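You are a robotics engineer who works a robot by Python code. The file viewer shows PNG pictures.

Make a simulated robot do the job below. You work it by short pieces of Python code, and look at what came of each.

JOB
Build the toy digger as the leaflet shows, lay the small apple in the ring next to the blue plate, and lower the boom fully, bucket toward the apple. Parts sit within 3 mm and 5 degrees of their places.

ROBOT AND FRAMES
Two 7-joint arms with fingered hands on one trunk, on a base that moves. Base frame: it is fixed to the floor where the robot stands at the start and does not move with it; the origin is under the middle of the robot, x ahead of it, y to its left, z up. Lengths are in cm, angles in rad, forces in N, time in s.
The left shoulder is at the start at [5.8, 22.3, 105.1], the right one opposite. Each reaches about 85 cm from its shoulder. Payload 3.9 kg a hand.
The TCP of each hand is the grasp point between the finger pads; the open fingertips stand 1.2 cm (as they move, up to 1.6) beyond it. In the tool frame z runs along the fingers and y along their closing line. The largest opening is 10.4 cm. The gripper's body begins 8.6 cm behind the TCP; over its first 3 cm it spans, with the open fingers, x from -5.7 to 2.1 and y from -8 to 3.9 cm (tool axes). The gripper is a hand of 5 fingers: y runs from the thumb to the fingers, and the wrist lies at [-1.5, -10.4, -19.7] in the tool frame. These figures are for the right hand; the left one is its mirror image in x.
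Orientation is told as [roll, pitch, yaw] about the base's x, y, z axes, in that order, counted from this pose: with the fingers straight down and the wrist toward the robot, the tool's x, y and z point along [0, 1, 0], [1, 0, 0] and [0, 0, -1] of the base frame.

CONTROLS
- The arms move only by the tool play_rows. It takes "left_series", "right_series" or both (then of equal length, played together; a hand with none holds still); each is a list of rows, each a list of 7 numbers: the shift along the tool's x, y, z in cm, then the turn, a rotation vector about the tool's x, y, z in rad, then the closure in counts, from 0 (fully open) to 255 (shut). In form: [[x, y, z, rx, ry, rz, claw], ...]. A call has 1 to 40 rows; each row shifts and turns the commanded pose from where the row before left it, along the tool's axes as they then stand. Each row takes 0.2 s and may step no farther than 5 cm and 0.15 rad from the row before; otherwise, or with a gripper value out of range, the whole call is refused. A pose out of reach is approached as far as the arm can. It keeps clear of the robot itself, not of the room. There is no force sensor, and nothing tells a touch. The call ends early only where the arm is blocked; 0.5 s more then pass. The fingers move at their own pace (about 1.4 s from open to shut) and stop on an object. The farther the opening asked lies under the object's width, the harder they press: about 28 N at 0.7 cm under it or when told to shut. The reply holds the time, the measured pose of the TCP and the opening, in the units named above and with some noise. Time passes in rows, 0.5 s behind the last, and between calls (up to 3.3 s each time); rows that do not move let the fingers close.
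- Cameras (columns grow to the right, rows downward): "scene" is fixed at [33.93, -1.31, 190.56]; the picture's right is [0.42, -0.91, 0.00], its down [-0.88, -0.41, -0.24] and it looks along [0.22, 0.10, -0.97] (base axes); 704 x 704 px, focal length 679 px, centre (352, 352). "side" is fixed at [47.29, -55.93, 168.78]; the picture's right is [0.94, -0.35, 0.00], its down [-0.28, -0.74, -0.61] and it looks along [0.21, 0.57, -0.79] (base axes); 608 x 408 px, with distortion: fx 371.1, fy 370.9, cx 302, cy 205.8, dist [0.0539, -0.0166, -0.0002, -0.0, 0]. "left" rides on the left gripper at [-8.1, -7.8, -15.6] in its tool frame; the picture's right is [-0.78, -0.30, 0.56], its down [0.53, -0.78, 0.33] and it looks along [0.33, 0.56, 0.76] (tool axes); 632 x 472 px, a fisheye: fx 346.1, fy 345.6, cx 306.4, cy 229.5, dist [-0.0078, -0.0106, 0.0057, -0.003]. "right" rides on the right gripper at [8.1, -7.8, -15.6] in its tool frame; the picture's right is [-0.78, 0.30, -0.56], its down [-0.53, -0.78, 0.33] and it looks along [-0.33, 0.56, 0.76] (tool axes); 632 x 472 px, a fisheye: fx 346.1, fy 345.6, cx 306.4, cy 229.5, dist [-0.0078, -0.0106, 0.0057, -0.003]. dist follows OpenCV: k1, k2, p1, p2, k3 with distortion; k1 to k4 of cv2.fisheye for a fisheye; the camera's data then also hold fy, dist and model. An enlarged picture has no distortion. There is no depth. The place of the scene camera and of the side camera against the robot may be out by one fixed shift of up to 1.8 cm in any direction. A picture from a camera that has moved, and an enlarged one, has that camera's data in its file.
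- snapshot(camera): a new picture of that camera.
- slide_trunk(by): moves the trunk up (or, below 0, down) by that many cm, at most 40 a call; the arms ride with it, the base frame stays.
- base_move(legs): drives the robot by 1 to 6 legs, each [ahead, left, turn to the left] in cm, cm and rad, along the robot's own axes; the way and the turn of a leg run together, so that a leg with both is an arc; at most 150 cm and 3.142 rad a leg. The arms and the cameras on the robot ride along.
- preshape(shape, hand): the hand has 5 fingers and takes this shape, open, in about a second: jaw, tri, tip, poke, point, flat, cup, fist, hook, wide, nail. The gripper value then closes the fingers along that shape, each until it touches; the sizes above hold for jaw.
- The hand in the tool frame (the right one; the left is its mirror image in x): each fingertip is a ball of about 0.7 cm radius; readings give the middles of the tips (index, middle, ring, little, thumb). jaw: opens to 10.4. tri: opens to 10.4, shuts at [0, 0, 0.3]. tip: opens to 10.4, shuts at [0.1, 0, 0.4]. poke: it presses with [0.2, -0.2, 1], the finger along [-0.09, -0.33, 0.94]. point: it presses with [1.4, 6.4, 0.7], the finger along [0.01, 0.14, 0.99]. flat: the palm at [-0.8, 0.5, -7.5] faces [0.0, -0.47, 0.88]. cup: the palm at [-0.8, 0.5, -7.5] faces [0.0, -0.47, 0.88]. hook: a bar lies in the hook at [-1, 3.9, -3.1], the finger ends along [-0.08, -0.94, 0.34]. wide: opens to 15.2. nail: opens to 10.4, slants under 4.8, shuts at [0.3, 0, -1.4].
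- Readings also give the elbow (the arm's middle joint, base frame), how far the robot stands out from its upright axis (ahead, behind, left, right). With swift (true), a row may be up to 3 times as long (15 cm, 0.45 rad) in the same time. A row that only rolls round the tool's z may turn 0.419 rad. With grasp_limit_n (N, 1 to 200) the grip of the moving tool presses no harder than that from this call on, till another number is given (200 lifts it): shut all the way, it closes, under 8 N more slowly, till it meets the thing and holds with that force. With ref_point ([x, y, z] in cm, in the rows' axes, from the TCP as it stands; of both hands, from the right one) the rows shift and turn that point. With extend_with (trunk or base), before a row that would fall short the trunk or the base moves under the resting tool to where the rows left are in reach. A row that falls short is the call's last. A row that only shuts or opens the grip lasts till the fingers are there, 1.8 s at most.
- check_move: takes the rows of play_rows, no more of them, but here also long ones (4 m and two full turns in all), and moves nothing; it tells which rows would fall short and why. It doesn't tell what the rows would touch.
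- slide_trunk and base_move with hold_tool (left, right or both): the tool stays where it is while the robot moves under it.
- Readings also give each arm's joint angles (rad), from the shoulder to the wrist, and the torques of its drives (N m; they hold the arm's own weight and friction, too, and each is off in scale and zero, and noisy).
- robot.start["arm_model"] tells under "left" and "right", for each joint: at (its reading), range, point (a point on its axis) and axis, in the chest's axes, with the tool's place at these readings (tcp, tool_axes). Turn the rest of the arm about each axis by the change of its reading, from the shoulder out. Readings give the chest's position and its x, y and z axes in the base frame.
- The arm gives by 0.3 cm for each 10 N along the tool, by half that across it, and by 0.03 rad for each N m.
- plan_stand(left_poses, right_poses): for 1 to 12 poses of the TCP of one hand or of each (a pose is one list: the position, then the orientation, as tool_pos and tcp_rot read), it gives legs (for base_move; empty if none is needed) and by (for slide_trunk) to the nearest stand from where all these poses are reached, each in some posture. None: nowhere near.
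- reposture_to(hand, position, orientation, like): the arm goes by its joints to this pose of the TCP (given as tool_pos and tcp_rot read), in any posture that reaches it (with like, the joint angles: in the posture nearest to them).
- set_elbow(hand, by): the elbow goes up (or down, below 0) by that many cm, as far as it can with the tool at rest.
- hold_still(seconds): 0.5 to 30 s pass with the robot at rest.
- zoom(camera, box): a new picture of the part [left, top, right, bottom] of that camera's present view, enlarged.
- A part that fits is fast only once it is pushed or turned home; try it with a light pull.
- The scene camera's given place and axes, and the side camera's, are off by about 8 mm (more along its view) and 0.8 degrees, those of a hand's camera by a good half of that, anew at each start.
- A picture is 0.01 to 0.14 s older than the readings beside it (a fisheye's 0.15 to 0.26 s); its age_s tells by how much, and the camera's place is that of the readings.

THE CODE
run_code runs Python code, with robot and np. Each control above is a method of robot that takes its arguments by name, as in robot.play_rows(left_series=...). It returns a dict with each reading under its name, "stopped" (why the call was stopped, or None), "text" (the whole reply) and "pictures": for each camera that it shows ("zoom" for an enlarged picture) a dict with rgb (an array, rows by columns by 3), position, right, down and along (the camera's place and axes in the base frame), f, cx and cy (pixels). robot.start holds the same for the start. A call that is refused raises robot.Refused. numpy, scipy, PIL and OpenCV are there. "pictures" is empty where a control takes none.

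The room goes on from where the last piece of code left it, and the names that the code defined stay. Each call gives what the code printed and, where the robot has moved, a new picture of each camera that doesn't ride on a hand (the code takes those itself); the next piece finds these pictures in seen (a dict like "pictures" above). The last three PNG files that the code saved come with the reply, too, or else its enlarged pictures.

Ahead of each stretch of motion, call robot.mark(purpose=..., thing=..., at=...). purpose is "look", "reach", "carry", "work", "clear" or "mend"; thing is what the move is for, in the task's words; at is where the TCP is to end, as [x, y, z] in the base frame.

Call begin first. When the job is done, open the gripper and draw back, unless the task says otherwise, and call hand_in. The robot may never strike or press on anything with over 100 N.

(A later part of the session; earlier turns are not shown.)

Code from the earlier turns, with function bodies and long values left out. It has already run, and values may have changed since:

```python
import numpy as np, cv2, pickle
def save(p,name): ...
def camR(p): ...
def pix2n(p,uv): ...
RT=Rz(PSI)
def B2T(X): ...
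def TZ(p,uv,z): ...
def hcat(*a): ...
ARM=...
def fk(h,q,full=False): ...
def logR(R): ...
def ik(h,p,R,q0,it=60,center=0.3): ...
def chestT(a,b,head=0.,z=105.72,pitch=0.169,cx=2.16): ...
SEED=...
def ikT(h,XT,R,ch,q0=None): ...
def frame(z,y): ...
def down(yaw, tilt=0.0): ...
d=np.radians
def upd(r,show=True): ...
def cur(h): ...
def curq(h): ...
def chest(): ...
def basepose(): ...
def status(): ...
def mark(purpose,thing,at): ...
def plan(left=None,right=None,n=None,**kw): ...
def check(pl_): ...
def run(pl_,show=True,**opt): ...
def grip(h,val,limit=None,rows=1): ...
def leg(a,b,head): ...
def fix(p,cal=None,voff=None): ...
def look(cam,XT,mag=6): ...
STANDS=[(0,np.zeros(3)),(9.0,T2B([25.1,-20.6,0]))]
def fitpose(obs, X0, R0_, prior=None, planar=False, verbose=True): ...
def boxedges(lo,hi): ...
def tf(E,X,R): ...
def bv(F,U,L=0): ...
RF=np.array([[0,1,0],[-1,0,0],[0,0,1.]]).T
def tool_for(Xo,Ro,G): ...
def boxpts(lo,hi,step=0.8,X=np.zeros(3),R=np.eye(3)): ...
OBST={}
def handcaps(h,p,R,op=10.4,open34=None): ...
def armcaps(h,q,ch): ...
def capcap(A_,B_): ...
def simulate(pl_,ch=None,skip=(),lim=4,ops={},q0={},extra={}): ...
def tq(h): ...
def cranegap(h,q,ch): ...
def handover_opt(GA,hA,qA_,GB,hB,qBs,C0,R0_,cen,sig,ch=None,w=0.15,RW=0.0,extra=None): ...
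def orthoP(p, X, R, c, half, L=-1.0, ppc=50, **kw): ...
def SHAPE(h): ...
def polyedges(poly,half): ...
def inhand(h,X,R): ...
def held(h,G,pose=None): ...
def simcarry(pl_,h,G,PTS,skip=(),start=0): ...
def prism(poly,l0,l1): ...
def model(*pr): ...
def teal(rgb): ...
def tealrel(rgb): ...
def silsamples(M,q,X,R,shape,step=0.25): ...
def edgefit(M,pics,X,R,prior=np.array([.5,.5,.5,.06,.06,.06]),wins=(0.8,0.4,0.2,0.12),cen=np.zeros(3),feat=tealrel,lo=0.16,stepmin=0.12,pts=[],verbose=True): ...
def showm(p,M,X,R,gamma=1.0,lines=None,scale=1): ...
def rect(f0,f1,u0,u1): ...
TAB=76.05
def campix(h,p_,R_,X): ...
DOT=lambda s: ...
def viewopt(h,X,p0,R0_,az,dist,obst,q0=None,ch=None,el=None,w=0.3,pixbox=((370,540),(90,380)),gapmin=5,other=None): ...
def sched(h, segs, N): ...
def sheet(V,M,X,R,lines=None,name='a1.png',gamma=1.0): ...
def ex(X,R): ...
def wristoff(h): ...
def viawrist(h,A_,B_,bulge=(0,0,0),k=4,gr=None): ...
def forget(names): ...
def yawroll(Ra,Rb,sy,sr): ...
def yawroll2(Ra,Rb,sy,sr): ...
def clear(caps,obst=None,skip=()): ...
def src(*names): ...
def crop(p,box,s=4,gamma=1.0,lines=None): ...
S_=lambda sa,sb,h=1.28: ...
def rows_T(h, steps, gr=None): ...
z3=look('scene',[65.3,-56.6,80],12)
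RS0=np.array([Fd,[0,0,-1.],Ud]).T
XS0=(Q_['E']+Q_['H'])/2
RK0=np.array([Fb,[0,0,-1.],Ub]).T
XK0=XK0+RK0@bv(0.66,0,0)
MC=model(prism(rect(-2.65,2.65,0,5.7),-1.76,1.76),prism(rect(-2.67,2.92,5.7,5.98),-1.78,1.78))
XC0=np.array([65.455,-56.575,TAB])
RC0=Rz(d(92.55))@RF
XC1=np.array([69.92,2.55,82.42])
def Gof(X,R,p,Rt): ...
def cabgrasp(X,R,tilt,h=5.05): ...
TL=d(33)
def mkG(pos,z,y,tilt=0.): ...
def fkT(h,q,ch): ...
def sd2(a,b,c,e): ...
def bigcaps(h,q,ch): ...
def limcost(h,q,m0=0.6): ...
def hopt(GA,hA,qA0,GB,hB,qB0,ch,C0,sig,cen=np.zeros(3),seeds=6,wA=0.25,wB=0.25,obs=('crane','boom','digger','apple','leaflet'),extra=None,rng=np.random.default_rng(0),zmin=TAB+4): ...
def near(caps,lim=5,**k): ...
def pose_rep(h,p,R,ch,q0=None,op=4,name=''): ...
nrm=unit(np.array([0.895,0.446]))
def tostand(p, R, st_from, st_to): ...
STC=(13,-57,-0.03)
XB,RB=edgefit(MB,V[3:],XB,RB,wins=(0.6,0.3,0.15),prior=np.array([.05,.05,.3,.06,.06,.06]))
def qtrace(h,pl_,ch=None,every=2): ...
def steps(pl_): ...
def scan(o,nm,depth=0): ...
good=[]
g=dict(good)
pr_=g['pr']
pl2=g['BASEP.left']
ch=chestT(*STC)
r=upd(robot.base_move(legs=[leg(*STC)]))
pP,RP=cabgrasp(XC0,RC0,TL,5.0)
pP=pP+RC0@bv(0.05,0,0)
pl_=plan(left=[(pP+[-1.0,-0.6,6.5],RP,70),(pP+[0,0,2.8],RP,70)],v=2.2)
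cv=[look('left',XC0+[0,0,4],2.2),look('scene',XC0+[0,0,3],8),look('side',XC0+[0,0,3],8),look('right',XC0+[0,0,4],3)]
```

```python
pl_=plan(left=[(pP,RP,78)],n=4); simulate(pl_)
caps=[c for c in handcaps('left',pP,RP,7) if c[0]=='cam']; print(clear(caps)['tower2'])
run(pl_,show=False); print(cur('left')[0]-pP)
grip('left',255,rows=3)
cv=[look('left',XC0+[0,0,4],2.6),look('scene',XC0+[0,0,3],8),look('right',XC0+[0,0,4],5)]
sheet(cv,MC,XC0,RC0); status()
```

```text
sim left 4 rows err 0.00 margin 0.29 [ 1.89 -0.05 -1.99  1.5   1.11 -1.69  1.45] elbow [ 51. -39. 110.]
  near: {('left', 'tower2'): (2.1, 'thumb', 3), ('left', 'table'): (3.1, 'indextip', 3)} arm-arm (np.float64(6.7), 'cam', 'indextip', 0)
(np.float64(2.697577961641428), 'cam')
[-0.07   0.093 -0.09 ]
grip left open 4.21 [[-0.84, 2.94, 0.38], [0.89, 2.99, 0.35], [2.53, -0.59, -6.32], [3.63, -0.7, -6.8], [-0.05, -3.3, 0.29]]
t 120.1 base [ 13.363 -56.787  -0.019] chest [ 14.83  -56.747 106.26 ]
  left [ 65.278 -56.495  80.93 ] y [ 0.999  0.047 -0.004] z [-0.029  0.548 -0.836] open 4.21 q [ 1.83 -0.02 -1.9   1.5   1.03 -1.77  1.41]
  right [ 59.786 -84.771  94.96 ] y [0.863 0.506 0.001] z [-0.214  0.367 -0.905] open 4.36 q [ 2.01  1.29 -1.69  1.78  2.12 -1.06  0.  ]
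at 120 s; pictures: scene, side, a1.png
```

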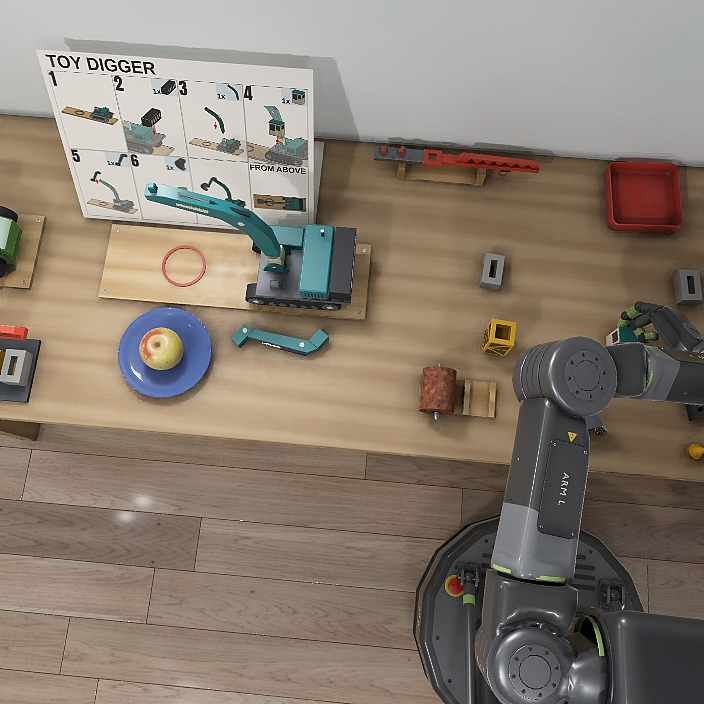

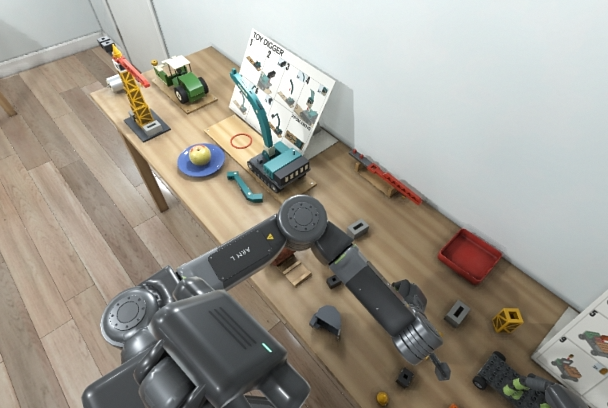

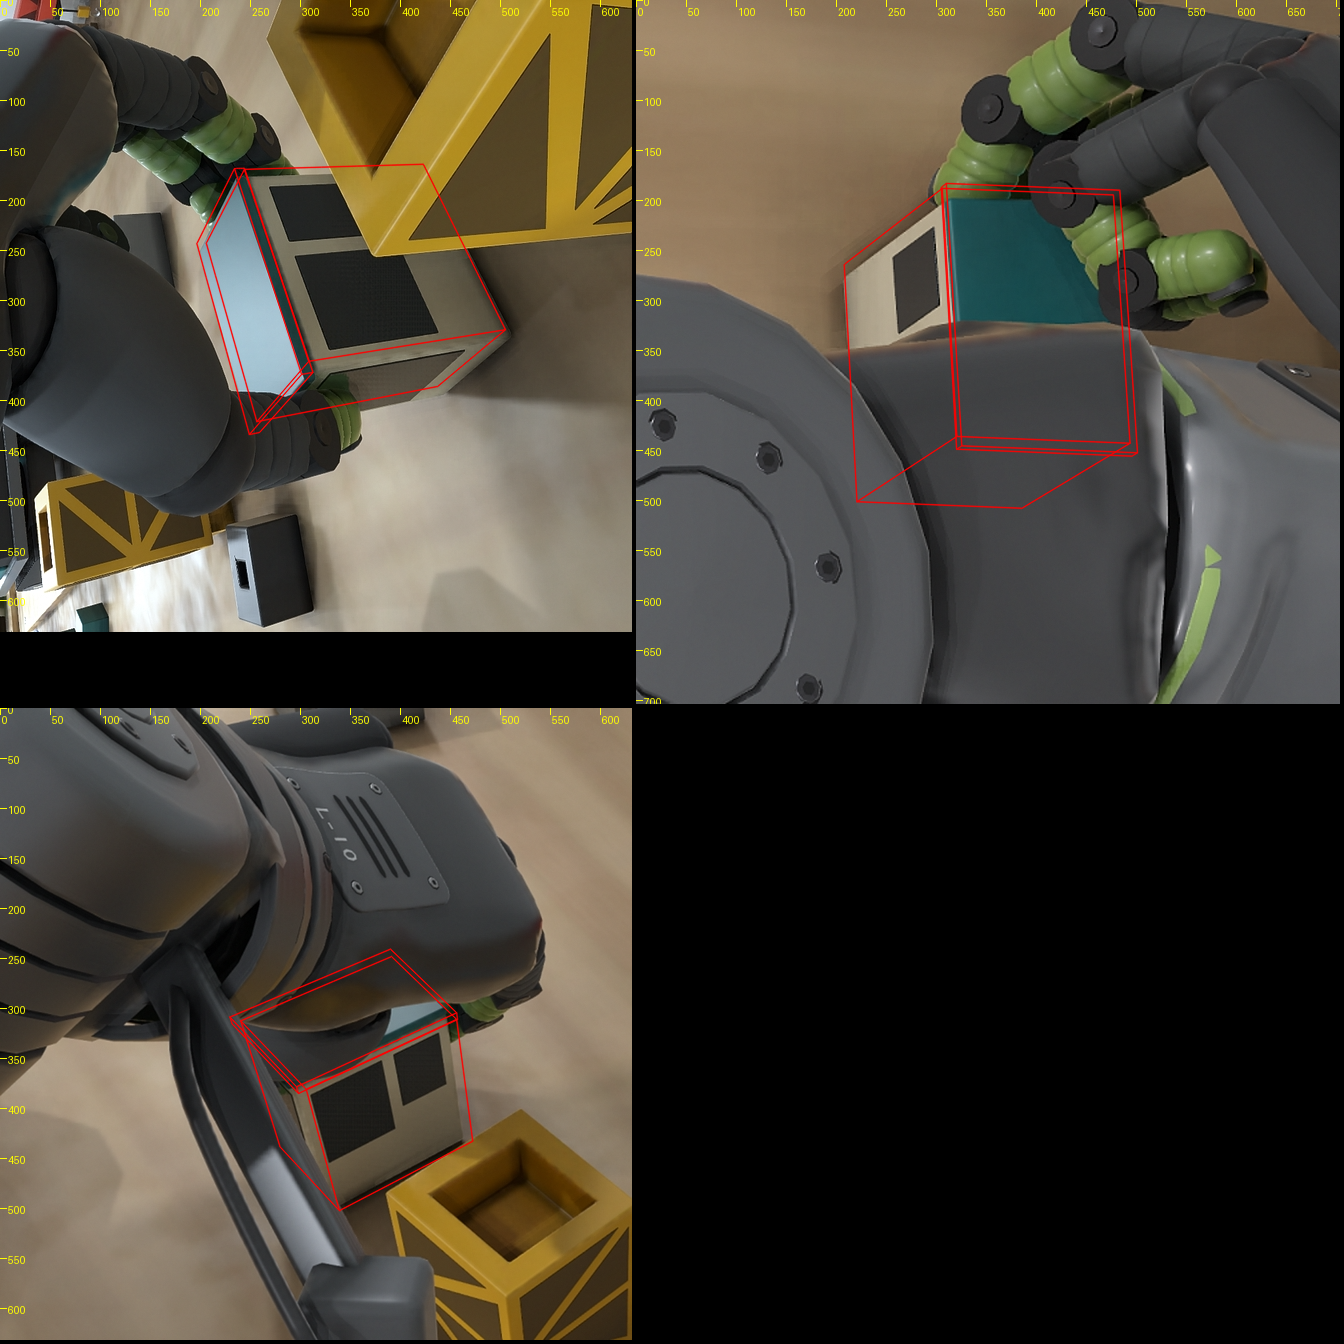

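```python
Gc=inhand('left',XC0+[-0.2,0,0],RC0)
XSt=XB+RB@bv(13.55,18.95,0); XKt=XSt+RB@bv(8.75,-8.62,0)
GAs=mkG((6.1,-6.4,-0.35),(0,0,1),(-nrm[0],-nrm[1],0)); GBs=mkG((0.7,1.25,0),(0,-1,0),(0,0,-1))
s35,c35,s20,c20=np.sin(d(35)),np.cos(d(35)),np.sin(d(20)),np.cos(d(20))
GAk=mkG((2.15,-2.4,-1.0),(s35,0,c35),(0,1,0)); GBk=mkG((4.0,-2.0,0),(-s20,-c20,0),(0,0,-1))
print('bucket hand-hand',capcap(handcaps('right',*tool_for(XKt,RF,GAk),6.3),handcaps('left',*tool_for(XKt,RF,GBk),6.4)))
tasks={'cab':('left',*tool_for(XC1,RF,Gc)),'cabup':('left',*tool_for(XC1+[-5,0,8],RF,Gc)),'stickpick':('right',*tool_for(XS0,RS0,GAs)),'stickin':('left',*tool_for(XSt+[0,0,2],RF,GBs)),
'rest':('right',XSt+[0,-0.8,-3.2],frame([0.9,0.4,0],[0,0,-1])),'bucketpick':('right',*tool_for(XK0,RK0,GAk)),'bucketin':('left',*tool_for(XKt,RF,GBk)),'pinch':('right',XKt+[0,-0.2,-0.35],frame([0.8,0.6,0],[0,0,-1]))}
res_=[]
for a in (14,20,25):
  for b in (-14,-7,0):
    for hd in (0,0.2,0.4):
        ch=chestT(a,b,hd,124); row={}
        for k,(h,p,R) in tasks.items():
            q,e,m,el=ikT(h,p,R,ch); c=clear(armcaps(h,q,ch),{'crane':OBST['crane']})['crane'][0]; row[k]=(m-e,c)
        res_.append((min(min(v[0],v[1]/12) for v in row.values()),a,b,hd,row))
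for s,a,b,hd,row in sorted(res_,key=lambda o:-o[0])[:9]: print(round(s,2),a,b,hd,{k:(round(float(v[0]),2),int(v[1])) for k,v in row.items()})
```

```text
bucket hand-hand (np.float64(-0.7), 'ring', 'index')
-7.09 14 0 0.4 {'cab': (0.42, 3), 'cabup': (0.54, 5), 'stickpick': (0.34, 20), 'stickin': (0.52, 10), 'rest': (-7.09, 17), 'bucketpick': (0.18, 52), 'bucketin': (0.69, 0), 'pinch': (-3.27, 11)}
-9.41 20 0 0.4 {'cab': (0.55, 0), 'cabup': (0.63, 2), 'stickpick': (0.24, 20), 'stickin': (0.67, 7), 'rest': (-9.41, 17), 'bucketpick': (0.74, 50), 'bucketin': (0.86, -1), 'pinch': (-6.79, 12)}
-11.18 25 0 0.4 {'cab': (0.63, -1), 'cabup': (0.48, 0), 'stickpick': (0.22, 20), 'stickin': (0.64, 6), 'rest': (-11.18, 17), 'bucketpick': (0.68, 48), 'bucketin': (0.89, -2), 'pinch': (-9.28, 12)}
-12.63 14 0 0.2 {'cab': (0.69, 1), 'cabup': (0.73, 3), 'stickpick': (0.41, 20), 'stickin': (0.65, 7), 'rest': (-12.63, 19), 'bucketpick': (-7.79, 56), 'bucketin': (0.98, -1), 'pinch': (-10.13, 14)}
-13.55 20 0 0.2 {'cab': (0.79, -1), 'cabup': (0.5, 0), 'stickpick': (0.3, 20), 'stickin': (0.61, 5), 'rest': (-13.55, 18), 'bucketpick': (0.1, 53), 'bucketin': (0.9, -3), 'pinch': (-11.84, 14)}
-14.25 25 0 0.2 {'cab': (0.62, -3), 'cabup': (0.33, -1), 'stickpick': (0.26, 20), 'stickin': (0.53, 6), 'rest': (-14.25, 18), 'bucketpick': (0.14, 52), 'bucketin': (0.7, -4), 'pinch': (-12.98, 14)}
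-17.34 14 -7 0.4 {'cab': (0.56, 5), 'cabup': (0.7, 7), 'stickpick': (0.32, 20), 'stickin': (0.64, 12), 'rest': (-17.34, 20), 'bucketpick': (0.86, 58), 'bucketin': (0.72, 1), 'pinch': (-15.4, 16)}
-17.85 25 0 0 {'cab': (0.46, -4), 'cabup': (0.17, -4), 'stickpick': (0.31, 20), 'stickin': (0.36, 5), 'rest': (-17.85, 19), 'bucketpick': (-9.58, 55), 'bucketin': (0.54, -3), 'pinch': (-17.48, 15)}
-18.5 20 0 0 {'cab': (0.63, -3), 'cabup': (0.33, -1), 'stickpick': (0.37, 20), 'stickin': (0.55, 4), 'rest': (-18.5, 20), 'bucketpick': (0.22, 56), 'bucketin': (0.73, -4), 'pinch': (-18.03, 16)}
at 120 s; pictures: none, as the robot has not moved
```

```python
code='''
def ik_all(h,p,R,ch,n=8,rng=np.random.default_rng(1),neg=True):
    lo,hi=ARM[h]['rng'].T; out=[]
    for i in range(n):
        s=np.array(SEED[h][i]) if i<len(SEED[h]) else rng.uniform(lo+.3,hi-.3)
        if neg: s[5]=-abs(s[5])
        q,e,m,el=ikT(h,p,R,ch,s)
        if e<0.05 and (q[5]<0 or not neg) and not any(np.abs(q-o[0]).max()<0.3 for o in out): out.append((q,m,el))
    return sorted(out,key=lambda o:-o[1])
def swivel(h,p,R,ch,q0,steps=np.arange(-8,9),ds=0.12):
    # postures along the self-motion
    out=[]; c,Rc=ch; pp=Rc.T@(np.array(p)-c); Rr=Rc.T@R
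    for sg in (1,-1):
        q=q0.copy(); prev=None
        for k in range(0 if sg==1 else 1,9):
            if k:
                P_,R_,pts,axs=fk(h,q,True); J=np.vstack([np.cross(axs,P_-pts).T/30,axs.T]); n=np.linalg.svd(J)[2][-1]
                n=n*np.sign(n@prev) if prev is not None else n*sg*np.sign(n[2]); prev=n
                q,e,m=ik(h,pp,Rr,q+n*0.25,center=0.)
                if e>0.05: break
            lo,hi=ARM[h]['rng'].T; out.append((sg*k,q.copy(),np.minimum(q-lo,hi-q).min(),c+Rc@fk(h,q,True)[2][3]))
    return sorted(out,key=lambda o:o[0])
'''
open('lib18.py','w').write(code); exec(code)
for st in ((18,-12,0.3),(20,-3,0.3)):
    ch=chestT(*st,124); print(st)
    for nm,p in (('rest',XSt+[0,-0.8,-3.2]),('pinch',XKt+[0,-0.2,-0.35])):
        for yaw in (15,40,60):
            for ynm,y in (('up',[0,0,1]),('dn',[0,0,-1])):
                R=frame([np.cos(d(yaw)),np.sin(d(yaw)),0],y); o=ik_all('right',p,R,ch,6)
                if o: print(' ',nm,yaw,ynm,o[0][0].round(2),round(o[0][1],2),o[0][2].round(0))
ch=chestT(18,-12,0.3,124)
for k in ('cab','bucketin'):
    h,p,R=tasks[k]; q=ikT(h,p,R,ch)[0]; print(k)
    for s,q,m,el in swivel(h,p,R,ch,q)[::2]: print('  ',s,q.round(2),round(m,2),el.round(0),round(clear(armcaps(h,q,ch),{'crane':OBST['crane']})['crane'][0],1))
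```

```text
(18, -12, 0.3)
  rest 15 up [ 0.88 -0.15 -1.29  0.94 -1.66 -1.34  2.02] 0.25 [ 49. -19.  99.]
  rest 15 dn [ 1.54 -0.1  -1.68  1.35  0.46 -1.45 -1.5 ] 0.3 [ 59. -17. 117.]
  rest 40 dn [ 1.33  0.15 -1.42  1.58  0.36 -1.18 -2.02] 0.55 [ 60. -25. 111.]
  rest 60 up [ 1.17  0.18 -1.7   1.07 -1.74 -1.13  2.86] 0.14 [ 57. -27. 106.]
  rest 60 dn [ 1.68  0.28 -1.84  1.6   0.66 -0.63 -2.03] 0.68 [ 63. -29. 121.]
  pinch 40 dn [ 1.31 -0.16 -1.52  1.08  0.31 -0.95 -1.97] 0.24 [ 56. -16. 110.]
  pinch 60 dn [ 1.53 -0.03 -1.84  1.15  0.68 -0.52 -2.11] 0.37 [ 60. -19. 116.]
(20, -3, 0.3)
  rest 15 up [ 0.67  0.11 -1.15  1.39 -1.79 -1.24  1.91] 0.51 [ 49. -19.  95.]
  rest 15 dn [ 1.65  0.13 -1.83  1.76  0.52 -1.52 -1.3 ] 0.49 [ 64. -15. 120.]
  rest 40 up [ 0.82  0.36 -1.32  1.49 -1.78 -1.06  2.33] 0.67 [ 54. -26.  99.]
  rest 40 dn [ 1.33  0.42 -1.48  1.93  0.35 -1.23 -1.93] 0.58 [ 63. -25. 112.]
  rest 60 up [ 0.36 -0.18 -0.09  1.4   2.29 -0.83 -2.23] 0.22 [ 38. -14.  92.]
  rest 60 dn [ 1.33  0.58 -1.42  1.91  0.63 -0.85 -2.37] 0.6 [ 62. -30. 112.]
  pinch 15 up [ 0.83 -0.25 -1.34  0.67 -1.72 -1.45  2.21] 0.15 [48. -7. 99.]
  pinch 15 dn [ 1.36 -0.12 -1.66  1.3   0.28 -1.43 -1.5 ] 0.28 [ 59.  -8. 111.]
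  pinch 40 up [ 0.93  0.01 -1.55  0.92 -1.72 -1.26  2.52] 0.41 [ 53. -14. 100.]
  pinch 40 dn [ 1.14  0.12 -1.37  1.54  0.18 -1.13 -2.05] 0.52 [ 59. -16. 105.]
  pinch 60 up [ 1.05  0.08 -1.69  0.86 -1.87 -1.22  2.96] 0.05 [ 56. -16. 102.]
  pinch 60 dn [ 1.34  0.29 -1.59  1.57  0.5  -0.73 -2.23] 0.69 [ 63. -21. 111.]
cab
   -8 [ 1.78  0.36 -2.27  1.58  2.2  -0.07 -1.45] 0.3 [ 44.  30. 124.] 8.5
   -6 [ 1.73  0.4  -2.18  1.58  1.84 -0.13 -1.15] 0.39 [ 43.  31. 122.] 7.6
   -4 [ 1.57  0.47 -1.93  1.58  1.57 -0.31 -1.04] 0.63 [ 41.  32. 118.] 5.5
   -2 [ 1.34  0.51 -1.6   1.58  1.4  -0.53 -1.08] 0.92 [ 39.  33. 112.] 4.1
   0 [ 1.1   0.49 -1.26  1.58  1.27 -0.75 -1.17] 0.89 [ 36.  31. 106.] 5.0
   2 [ 0.89  0.38 -0.93  1.58  1.12 -0.97 -1.29] 0.79 [ 34.  28. 101.] 7.3
   4 [ 0.71  0.22 -0.63  1.58  0.96 -1.19 -1.43] 0.62 [33. 22. 97.] 10.3
   6 [ 0.6  -0.   -0.35  1.58  0.76 -1.39 -1.61] 0.4 [32. 15. 94.] 13.2
   8 [ 0.54 -0.24 -0.09  1.58  0.54 -1.55 -1.82] 0.16 [32.  7. 95.] 13.3
bucketin
   -8 [ 1.83  0.69 -2.16  1.14  2.39 -0.5  -0.2 ] 0.41 [ 36.  38. 125.] 2.7
   -6 [ 1.69  0.74 -1.86  1.14  2.07 -0.6  -0.04] 0.7 [ 35.  38. 122.] 2.2
   -4 [ 1.51  0.76 -1.52  1.14  1.8  -0.73  0.04] 1.04 [ 34.  38. 118.] 1.8
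   -2 [ 1.32  0.72 -1.16  1.14  1.55 -0.89  0.06] 1.11 [ 34.  38. 114.] 1.8
   0 [ 1.15  0.64 -0.8   1.14  1.32 -1.05  0.03] 0.95 [ 34.  36. 110.] 1.1
   2 [ 1.04  0.5  -0.46  1.14  1.08 -1.22 -0.04] 0.78 [ 35.  32. 106.] -0.5
   4 [ 0.98  0.32 -0.13  1.14  0.82 -1.38 -0.16] 0.62 [ 37.  28. 103.] -1.9
   6 [ 0.98  0.14  0.18  1.14  0.54 -1.51 -0.32] 0.5 [ 39.  23. 103.] -2.4
   8 [ 1.04 -0.03  0.48  1.14  0.25 -1.59 -0.5 ] 0.37 [ 42.  19. 104.] -0.9
at 120 s; pictures: none, as the robot has not moved
```

```python
mark('carry','cab',tool_for(XC1,RF,Gc)[0])
r=upd(robot.slide_trunk(by=18)); print(r['trunk travel left (down, up)'],chest())
Xe,Re=held('left',Gc)
cv=[look('left',Xe+[0,0,3],2.6),look('right',Xe+[0,0,3],5),look('side',Xe+[0,0,3],8)]
sheet(cv,MC,Xe,Re)
c=OBST['crane']; print([(b,c[(c[:,1]>=b)&(c[:,1]<b+4)][:,[0,2]].min(0).round(0).tolist(),c[(c[:,1]>=b)&(c[:,1]<b+4)][:,[0,2]].max(0).round(0).tolist()) for b in range(30,62,4) if ((c[:,1]>=b)&(c[:,1]<b+4)).any()])
```

```text
t 122.8 base [ 13.367 -56.777  -0.019] chest [ 10.284 -56.629 124.39 ]
  left [ 65.4  -56.54  99.02] y [ 0.999  0.046 -0.002] z [-0.027  0.545 -0.838] open 4.22 q [ 1.28 -0.02 -1.42  1.32  0.43 -1.93  0.99]
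  right [ 59.823 -84.87  112.87 ] y [ 0.864  0.504 -0.002] z [-0.217  0.368 -0.904] open 4.36 q [ 1.2   1.09 -0.86  1.6   1.84 -1.32  0.05]
[-35.8, 3.3] (array([ 10.284, -56.629, 124.39 ]), array([[ 1.   ,  0.025,  0.007],
       [-0.025,  1.   , -0.002],
       [-0.007,  0.002,  1.   ]]))
[(30, [52.0, 102.0], [55.0, 106.0]), (34, [52.0, 98.0], [55.0, 106.0]), (38, [48.0, 76.0], [59.0, 106.0]), (42, [48.0, 76.0], [59.0, 112.0]), (46, [48.0, 76.0], [59.0, 112.0]), (50, [48.0, 76.0], [59.0, 112.0]), (54, [48.0, 76.0], [59.0, 106.0]), (58, [52.0, 102.0], [55.0, 106.0])]
at 123 s; pictures: scene, side, a1.png
```

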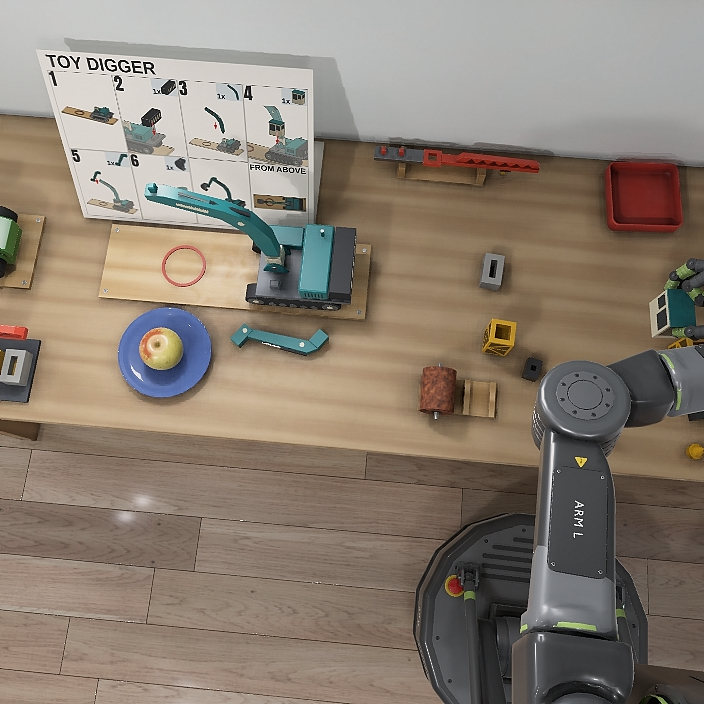

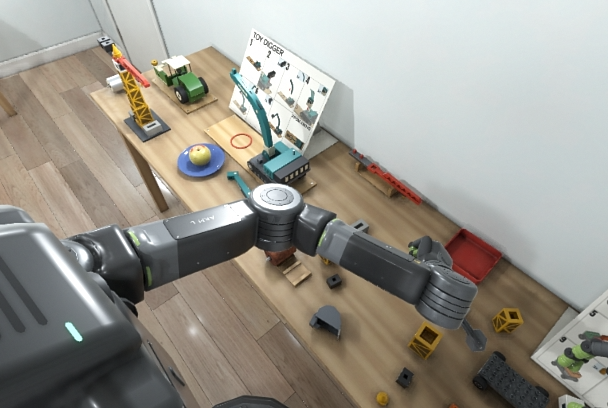

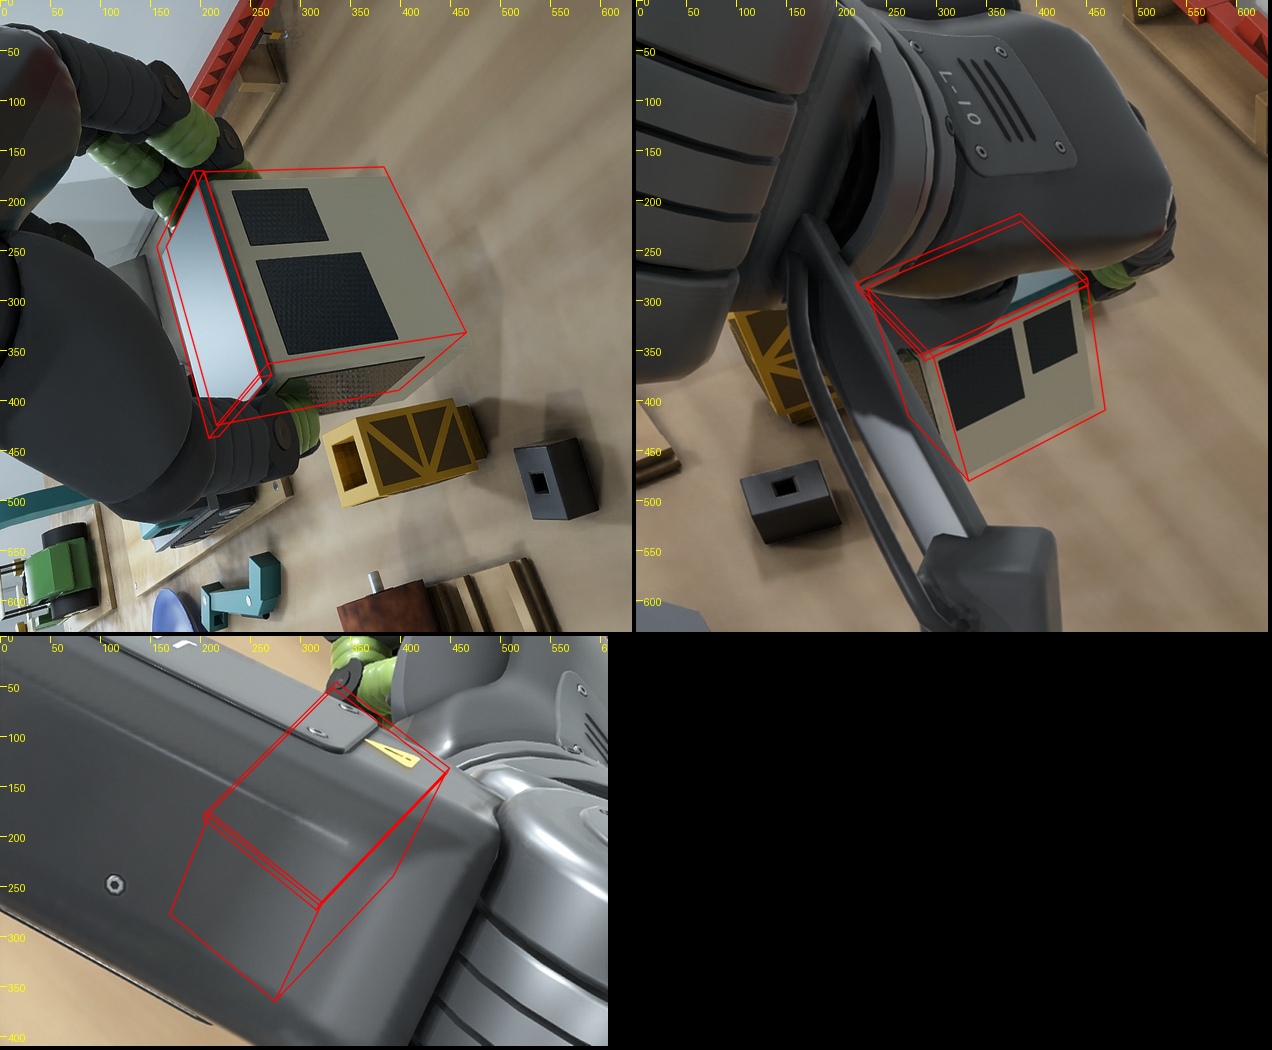

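```python
def onface(p,uv,X,R,axis,val):
    q=fix(p); n=RT.T@(camR(q)@pix2n(q,uv)[0]); o=B2T(q['position']); ob=R.T@(o-X); nb=R.T@n; t=(val-ob[axis])/nb[axis]; return ob+t*nb
for u in ((169,354),(253,295),(264,472),(179,528),(181,195),(244,147),(251,266),(189,311)): print(onface(z3,u,XC0,RC0,1,-1.78).round(2))
chH=lambda a,b,hd: chestT(a,b,hd,124.39,0.007,-3.08)
print(chH(*basepose()),chest()[0])
tasks['rest']=('right',XSt+[0,-0.8,-3.2],frame([np.cos(d(45)),np.sin(d(45)),0],[0,0,-1])); tasks['pinch']=('right',XKt+[0,-0.2,-0.35],frame([np.cos(d(50)),np.sin(d(50)),0],[0,0,-1]))
sd0={'rest':np.array([1.33,0.15,-1.42,1.58,0.36,-1.18,-2.02]),'pinch':np.array([1.33,0.15,-1.42,1.58,0.36,-1.18,-2.02]),'bucketpick':np.array([0.8,0.8,-0.5,1.5,1.5,-1.0,0.])}
for a in (20,25):
  for b in (-16,-10,-4):
    for hd in (0.2,0.4):
        ch=chH(a,b,hd); row={}
        for k,(h,p,R) in tasks.items():
            q,e,m,el=ikT(h,p,R,ch,sd0.get(k)); c=clear(armcaps(h,q,ch),{'crane':OBST['crane']})['crane'][0]; row[k]=(round(float(m-e),2),int(c)) if h=='left' else round(float(m-e),2)
        print(a,b,hd,row)
save(hcat(crop(cv[0],(200,150,500,400),3),crop(cv[1],(260,270,490,500),3)),'a.png')
```

```text
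[-0.26 -1.78  2.07]
[-0.24 -1.78  5.22]
[ 2.26 -1.78  5.24]
[ 2.26 -1.78  2.08]
[-2.35 -1.78  2.84]
[-2.34 -1.78  5.21]
[-0.65 -1.78  5.21]
[-0.65 -1.78  2.9 ]
(array([ 10.287, -56.717, 124.39 ]), array([[ 1.   ,  0.019,  0.007],
       [-0.019,  1.   , -0.   ],
       [-0.007,  0.   ,  1.   ]])) [ 10.284 -56.629 124.39 ]
20 -16 0.2 {'cab': (1.01, 7), 'cabup': (0.67, 9), 'stickpick': 0.18, 'stickin': (0.73, 14), 'rest': 0.3, 'bucketpick': 0.53, 'bucketin': (0.85, 2), 'pinch': -9.97}
20 -16 0.4 {'cab': (0.76, 9), 'cabup': (0.86, 10), 'stickpick': 0.39, 'stickin': (0.78, 15), 'rest': 0.55, 'bucketpick': 0.42, 'bucketin': (0.29, 3), 'pinch': 0.22}
20 -10 0.2 {'cab': (0.94, 4), 'cabup': (0.65, 7), 'stickpick': 0.38, 'stickin': (0.71, 11), 'rest': 0.5, 'bucketpick': 0.55, 'bucketin': (1.01, 1), 'pinch': 0.19}
20 -10 0.4 {'cab': (0.68, 7), 'cabup': (0.83, 8), 'stickpick': 0.34, 'stickin': (0.75, 14), 'rest': 0.74, 'bucketpick': 0.43, 'bucketin': (0.74, 2), 'pinch': 0.46}
20 -4 0.2 {'cab': (0.82, 2), 'cabup': (0.66, 4), 'stickpick': 0.41, 'stickin': (0.68, 8), 'rest': 0.68, 'bucketpick': 0.43, 'bucketin': (1.03, 0), 'pinch': 0.41}
20 -4 0.4 {'cab': (0.57, 4), 'cabup': (0.71, 6), 'stickpick': 0.32, 'stickin': (0.67, 11), 'rest': 0.72, 'bucketpick': 0.37, 'bucketin': (0.77, 1), 'pinch': 0.66}
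25 -16 0.2 {'cab': (0.8, 5), 'cabup': (0.48, 8), 'stickpick': 0.19, 'stickin': (0.71, 12), 'rest': 0.31, 'bucketpick': 0.44, 'bucketin': (1.0, 2), 'pinch': -2.42}
25 -16 0.4 {'cab': (0.9, 7), 'cabup': (0.66, 9), 'stickpick': 0.29, 'stickin': (0.75, 14), 'rest': 0.54, 'bucketpick': 0.34, 'bucketin': (0.84, 2), 'pinch': 0.26}
25 -10 0.2 {'cab': (0.78, 2), 'cabup': (0.46, 5), 'stickpick': 0.33, 'stickin': (0.68, 8), 'rest': 0.5, 'bucketpick': 0.46, 'bucketin': (1.04, 1), 'pinch': 0.23}
25 -10 0.4 {'cab': (0.81, 5), 'cabup': (0.62, 7), 'stickpick': 0.24, 'stickin': (0.72, 11), 'rest': 0.72, 'bucketpick': 0.36, 'bucketin': (0.95, 1), 'pinch': 0.47}
25 -4 0.2 {'cab': (0.79, 0), 'cabup': (0.47, 3), 'stickpick': 0.31, 'stickin': (0.65, 6), 'rest': 0.68, 'bucketpick': 0.38, 'bucketin': (1.0, -1), 'pinch': 0.43}
25 -4 0.4 {'cab': (0.69, 2), 'cabup': (0.63, 5), 'stickpick': 0.23, 'stickin': (0.7, 8), 'rest': 0.58, 'bucketpick': 0.31, 'bucketin': (0.93, 0), 'pinch': 0.65}
at 123 s; pictures: a.png
```

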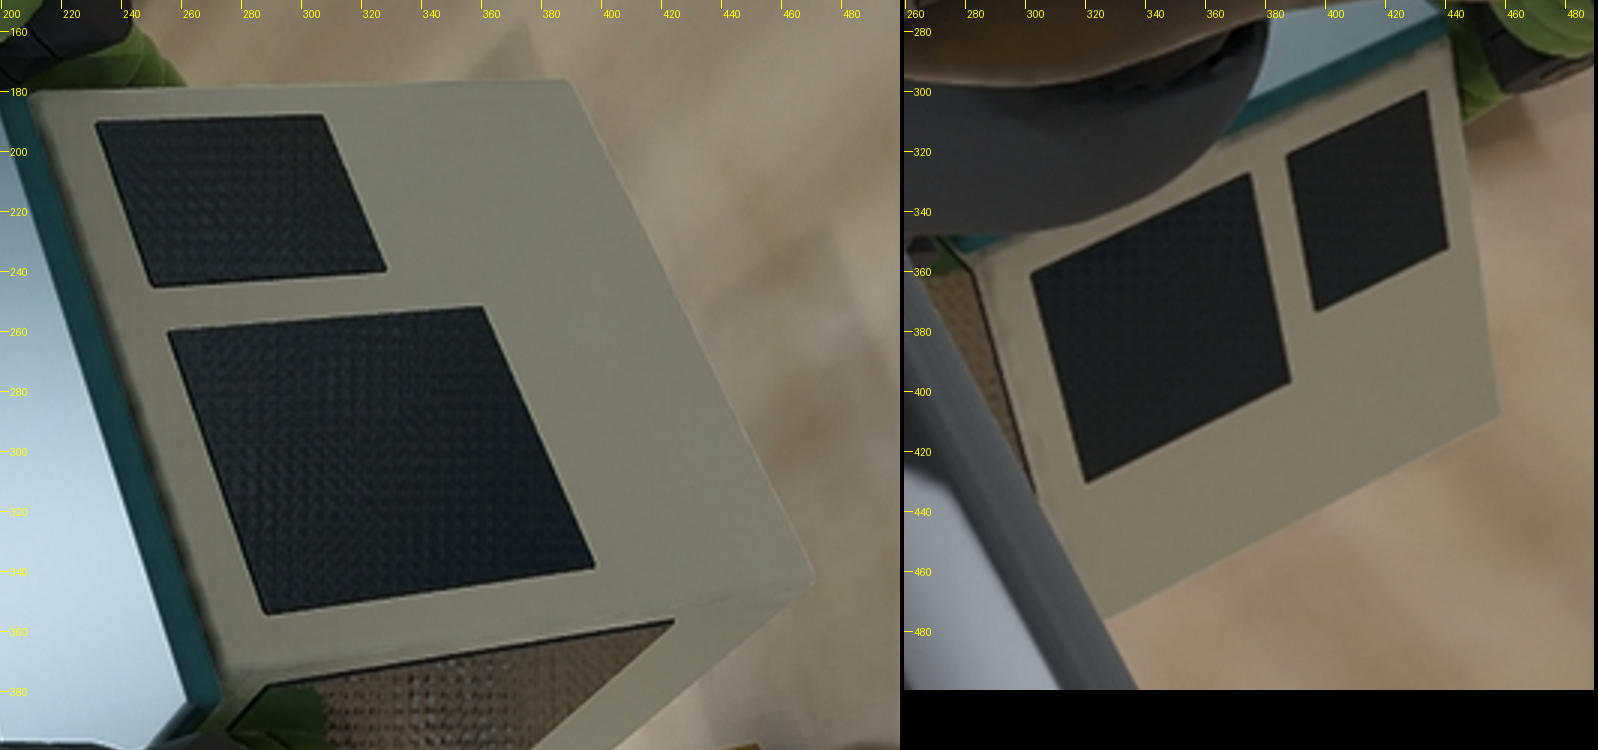

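```python
WIN={'sTR':(-2.34,5.21),'sBR':(-2.34,2.87),'sBF':(-0.65,2.87),'sTF':(-0.65,5.21),'bTR':(-0.25,5.23),'bBR':(-0.25,2.08),'bBF':(2.26,2.08),'bTF':(2.26,5.23)}
W_=lambda k,L=1.78:bv(*WIN[k],L)
ol=dict(zip(WIN,[(231,190),(307,187.5),(328.5,240),(250,245.5),(255,259.5),(361,251.5),(398,338.5),(288,354.5)]))
orr={'bTF':(301.5,360.5),'bTR':(375,327),'bBR':(388.5,397),'bBF':(320,431),'sTF':(386.5,321.5),'sTR':(433.5,299.5),'sBR':(441.5,352),'sBF':(396,373.5)}
o1=[(cv[0],W_(k),u) for k,u in ol.items()]+[(cv[0],bv(-2.65,0,1.76),(389,176)),(cv[0],bv(2.65,0,1.76),(471.5,342))]
Xf,Rf=fitpose(o1,Xe,Re,prior=np.array([.3,.3,.3,.05,.05,.05])); print(Xf-Xe,np.degrees(logR(Rf@Re.T)))
Xf2,Rf2=fitpose([(cv[1],W_(k),u) for k,u in orr.items()],Xe,Re,prior=np.array([.3,.3,.3,.05,.05,.05])); print(Xf2-Xe,np.degrees(logR(Rf2@Re.T)))
Gc=inhand('left',Xf,Rf); CABP=boxpts([-2.65,-1.76,0],[2.92,1.76,5.98],0.6)
STP=(20,-10,0.4); bp=basepose()
lp=tostand(*tool_for(XC1+[-7,-1.5,9],RF,Gc),STP,bp); rp=tostand(np.array([58,-21,100.]),down(d(15),d(8)),STP,bp)
print(lp[0],rp[0],np.degrees(np.linalg.norm(logR(lp[1]@cur('left')[1].T))))
pl_=plan(left=[(*lp,255)],right=[(*rp,170)],w=0.135); Q=simulate(pl_,ops={'left':4.8}); check(pl_); steps(pl_); qtrace('left',pl_,every=3)
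def sweep(Q,st0,st1,chf,ops={},carry=None):
    worst={}
    for s in np.linspace(0,1,14):
        st=np.array(st0)*(1-s)+np.array(st1)*s; ch=chf(*st)
        for h in Q:
            p,R=fkT(h,Q[h],ch); caps=handcaps(h,p,R,ops.get(h,5))+armcaps(h,Q[h],ch)
            if carry and carry[0]==h: caps+=[('load',x,x,0) for x in (p+R@carry[1][0])+carry[2][::12]@(R@carry[1][1]).T]
            for k,v in clear(caps).items():
                if v[0]<worst.get((h,k),(99,))[0]: worst[(h,k)]=(round(float(v[0]),1),v[1],round(s,1))
    print({k:v for k,v in worst.items() if v[0]<9})
sweep(Q,bp,STP,chH,carry=('left',Gc,CABP)); print(leg(*STP))
```

```text
resid cm [('left', 0.01), ('left', 0.03), ('left', 0.04), ('left', 0.0), ('left', 0.02), ('left', 0.02), ('left', 0.04), ('left', 0.02), ('left', 0.02), ('left', 0.02)]
sd [0.07  0.098 0.092 0.014 0.008 0.014]
[-0.225  0.173 -0.162] [ 0.283  0.041 -0.017]
resid cm [('right', 0.02), ('right', 0.02), ('right', 0.02), ('right', 0.01), ('right', 0.01), ('right', 0.01), ('right', 0.01), ('right', 0.03)]
sd [0.101 0.172 0.202 0.016 0.012 0.016]
[-0.264  0.306  0.038] [0.957 0.139 0.198]
[ 56.895 -64.355  96.461] [ 43.592 -82.301 100.   ] 116.51158450443216
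sim left 18 rows err 0.00 margin 0.30 [ 1.17  0.46 -1.4   1.79  1.26 -0.79 -0.89] elbow [ 43. -22. 113.]
sim right 18 rows err 7.04 margin 0.00 [ 0.82  1.44 -1.05  2.51  0.72 -1.26  1.44] elbow [  18. -111.  121.]
  near: {} arm-arm (np.float64(7.8), 'cam', 'indextip', 0)
right hand would fall short: row 16, 17, 18 (row 16: joint 4 at its end (1 is at the shoulder); short by 1.4 cm and 0.052 rad; the last pose is in reach with the trunk moved by -25.0 cm; with extend_with the robot looks for a place from which the rows are in reach)
left fingertips at the last pose, as now bent (base frame): [[75.2, -43.3, 95.7], [76.6, -43.4, 96.6], [74.3, -39.9, 103.4], [75.1, -39.8, 104.5], [76.3, -37.1, 96.3]]
right fingertips at the last pose, as now bent (base frame): [[72.2, -60.3, 99.8], [72.7, -62.1, 99.5], [69.6, -65.1, 105.1], [69.6, -66.3, 105.7], [66.8, -62.4, 99.7]]
left 18 max step 0.73 cm 0.126 rad
right 18 max step 1.29 cm 0.046 rad
0 [ 65. -57.  99.] [ 1.58 -0.02 -1.83  1.34  0.89 -1.7   1.23] m 0.30 e 0.00 [ 47. -38. 124.]
3 [ 64. -58.  99.] [ 1.61  0.07 -1.87  1.58  0.79 -1.54  1.13] m 0.47 e 0.00 [ 47. -35. 125.]
6 [ 62. -59.  98.] [ 1.48  0.22 -1.75  1.77  0.59 -1.41  0.83] m 0.60 e 0.00 [ 47. -30. 121.]
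9 [ 61. -61.  98.] [ 1.32  0.35 -1.59  1.88  0.52 -1.2   0.43] m 0.63 e 0.00 [ 45. -26. 116.]
12 [ 59. -62.  97.] [ 1.22  0.44 -1.48  1.9   0.69 -0.96 -0.03] m 0.61 e 0.00 [ 44. -23. 114.]
15 [ 57. -64.  97.] [ 1.18  0.47 -1.42  1.83  1.08 -0.8  -0.64] m 0.68 e 0.00 [ 43. -22. 113.]
17 [ 57. -64.  96.] [ 1.17  0.46 -1.4   1.79  1.26 -0.79 -0.89] m 0.72 e 0.00 [ 43. -22. 113.]
{('left', 'digger'): (6.5, 'load', np.float64(1.0)), ('left', 'tower1'): (7.1, 'load', np.float64(0.4)), ('left', 'tower2'): (5.4, 'load', np.float64(0.0)), ('left', 'roller'): (8.9, 'load', np.float64(0.4)), ('left', 'cw'): (6.8, 'load', np.float64(0.9)), ('left', 'boom'): (8.5, 'load', np.float64(1.0))}
[15.472449457336355, 45.00821683653208, 0.4195]
at 123 s; pictures: scene, side
```

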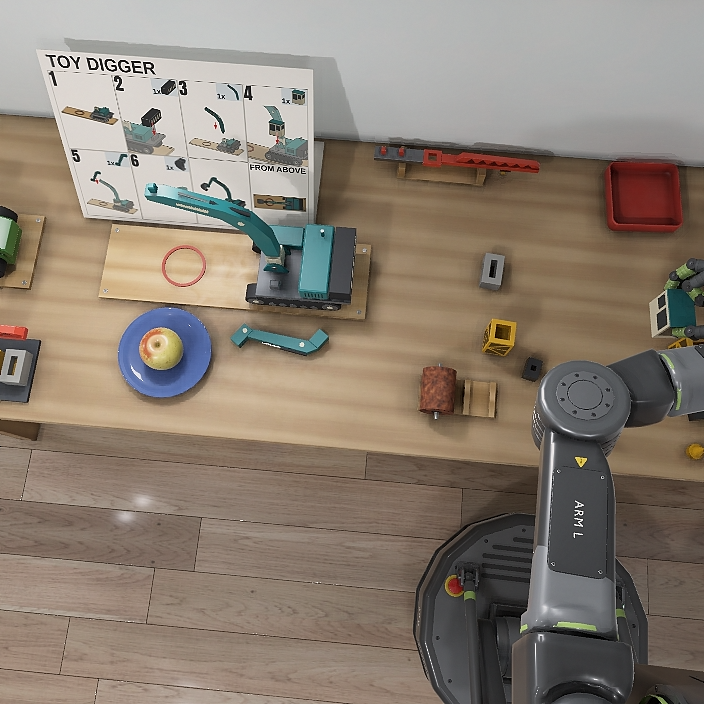

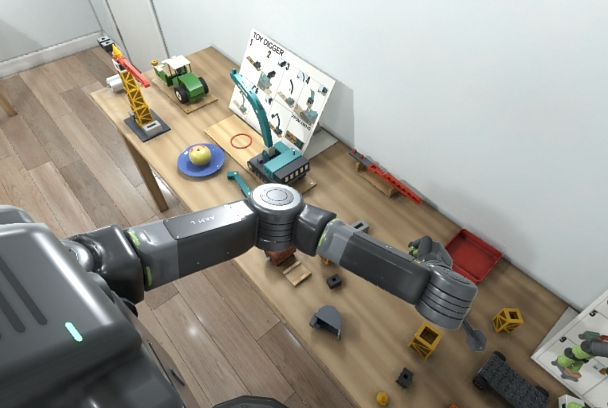

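```python
pl_=plan(left=[(*lp,255)],w=0.14); Q=simulate(pl_,ops={'left':4.8}); steps(pl_)
sweep(Q,bp,STP,chH,carry=('left',Gc,CABP))
run(pl_)
Q={h:curq(h) for h in ('left','right')}; sweep(Q,basepose(),STP,chH,carry=('left',Gc,CABP))
Xe,Re=held('left',Gc); cv=[look('left',Xe+[0,0,3],2.6),look('right',Xe+[0,0,3],5)]; sheet(cv,MC,Xe,Re)
```

```text
sim left 17 rows err 0.00 margin 0.30 [ 1.17  0.46 -1.4   1.79  1.26 -0.79 -0.89] elbow [ 43. -22. 113.]
  near: {} arm-arm (np.float64(8.1), 'cam', 'indextip', 0)
left 17 max step 0.78 cm 0.134 rad
{('left', 'digger'): (6.5, 'load', np.float64(1.0)), ('left', 'tower1'): (7.1, 'load', np.float64(0.4)), ('left', 'tower2'): (5.4, 'load', np.float64(0.0)), ('left', 'roller'): (8.9, 'load', np.float64(0.4)), ('left', 'cw'): (6.8, 'load', np.float64(0.9)), ('left', 'boom'): (8.5, 'load', np.float64(1.0))}
t 126.6 base [ 13.363 -56.787  -0.019] chest [ 10.264 -56.483 124.58 ]
  left [ 56.87  -64.371  96.43 ] y [-0.405 -0.914 -0.006] z [ 0.502 -0.217 -0.838] open 4.11 q [ 1.48  0.45 -1.79  1.79  1.37 -0.5  -0.76]
  right [ 59.877 -84.869 112.93 ] y [0.864 0.504 0.   ] z [-0.215  0.369 -0.904] open 4.36 q [ 1.2   1.09 -0.87  1.6   1.84 -1.31  0.04]
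  miss left [-0.025 -0.015 -0.031] [ 0.001 -0.003 -0.   ]
{('left', 'digger'): (6.5, 'load', np.float64(1.0)), ('left', 'tower1'): (7.0, 'load', np.float64(0.4)), ('left', 'tower2'): (5.3, 'load', np.float64(0.0)), ('left', 'roller'): (8.8, 'load', np.float64(0.4)), ('left', 'cw'): (6.7, 'load', np.float64(0.9)), ('left', 'boom'): (8.6, 'load', np.float64(1.0))}
at 127 s; pictures: scene, side, a1.png
```

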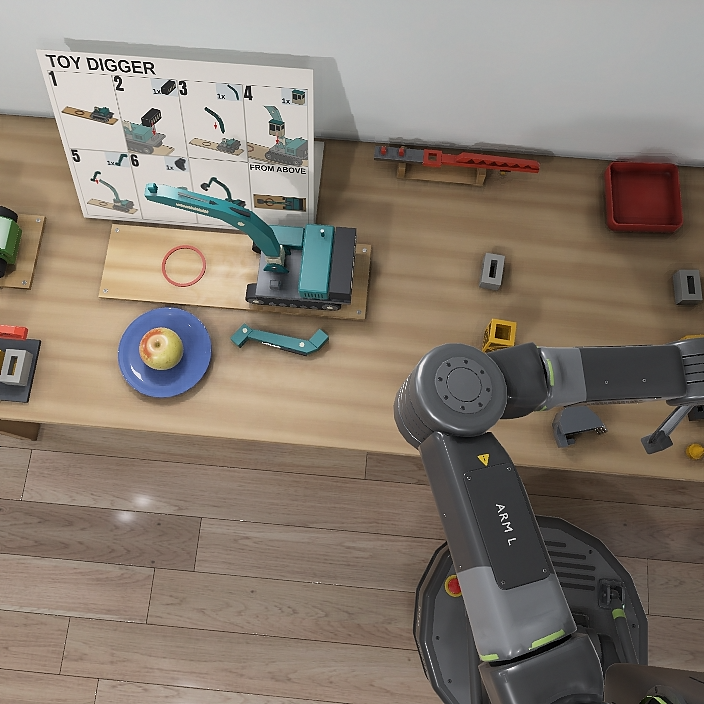

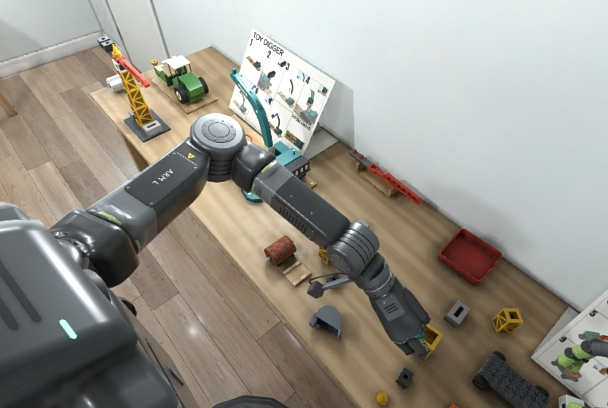

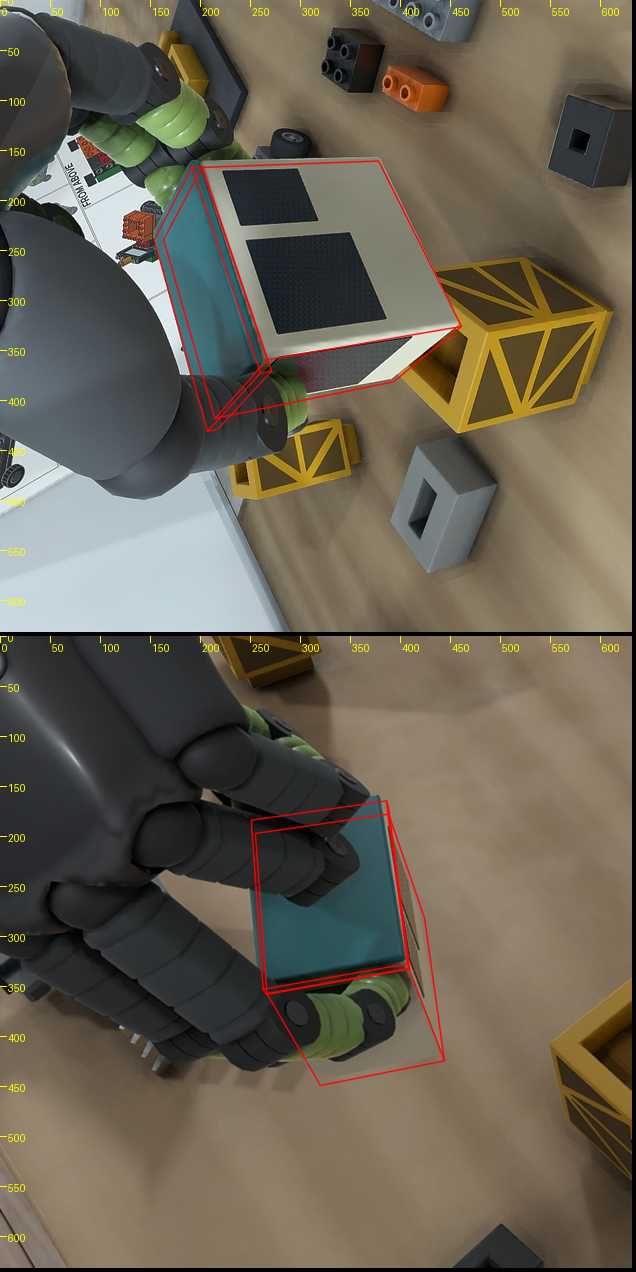

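```python
fK2={'scene':look('scene',[50.5,-49,78],10),'side':look('side',[50.5,-49,78],10),'right':look('right',[50.5,-49,78],5)}
r=upd(robot.base_move(legs=[leg(*STP)])); STANDS.append((r['time'],np.array([*r['robot x, y, heading']])))
Xe,Re=held('left',Gc); print(Xe,np.degrees(logR(Re@RF.T)))
PEGE=tf(boxedges([-0.8,-0.58,0],[0.8,0.58,1.3]),XC1,RF)
cv=[look('left',Xe+[0,0,3],2.6),look('right',Xe+[0,0,3],5),look('side',Xe+[0,0,3],8),look('scene',Xe+[0,0,3],8),look('left',XC1+[0,0,1],4)]; sheet(cv,MC,Xe,Re,lines=PEGE)
```

```text
t 129.9 base [20.246 -9.986  0.393] chest [ 17.426 -10.79  124.57 ]
  left [63.445  0.724 96.43 ] y [-0.003 -1.     0.001] z [ 0.546 -0.002 -0.838] open 4.11 q [ 1.48  0.46 -1.79  1.79  1.37 -0.5  -0.76]
  right [ 74.32  -16.628 112.98 ] y [ 0.588  0.809 -0.002] z [-0.346  0.249 -0.905] open 4.36 q [ 1.2   1.09 -0.87  1.6   1.84 -1.32  0.04]
[63.535  0.943 91.388] [-0.259 -0.113 -0.343]
at 130 s; pictures: scene, side, a1.png
```

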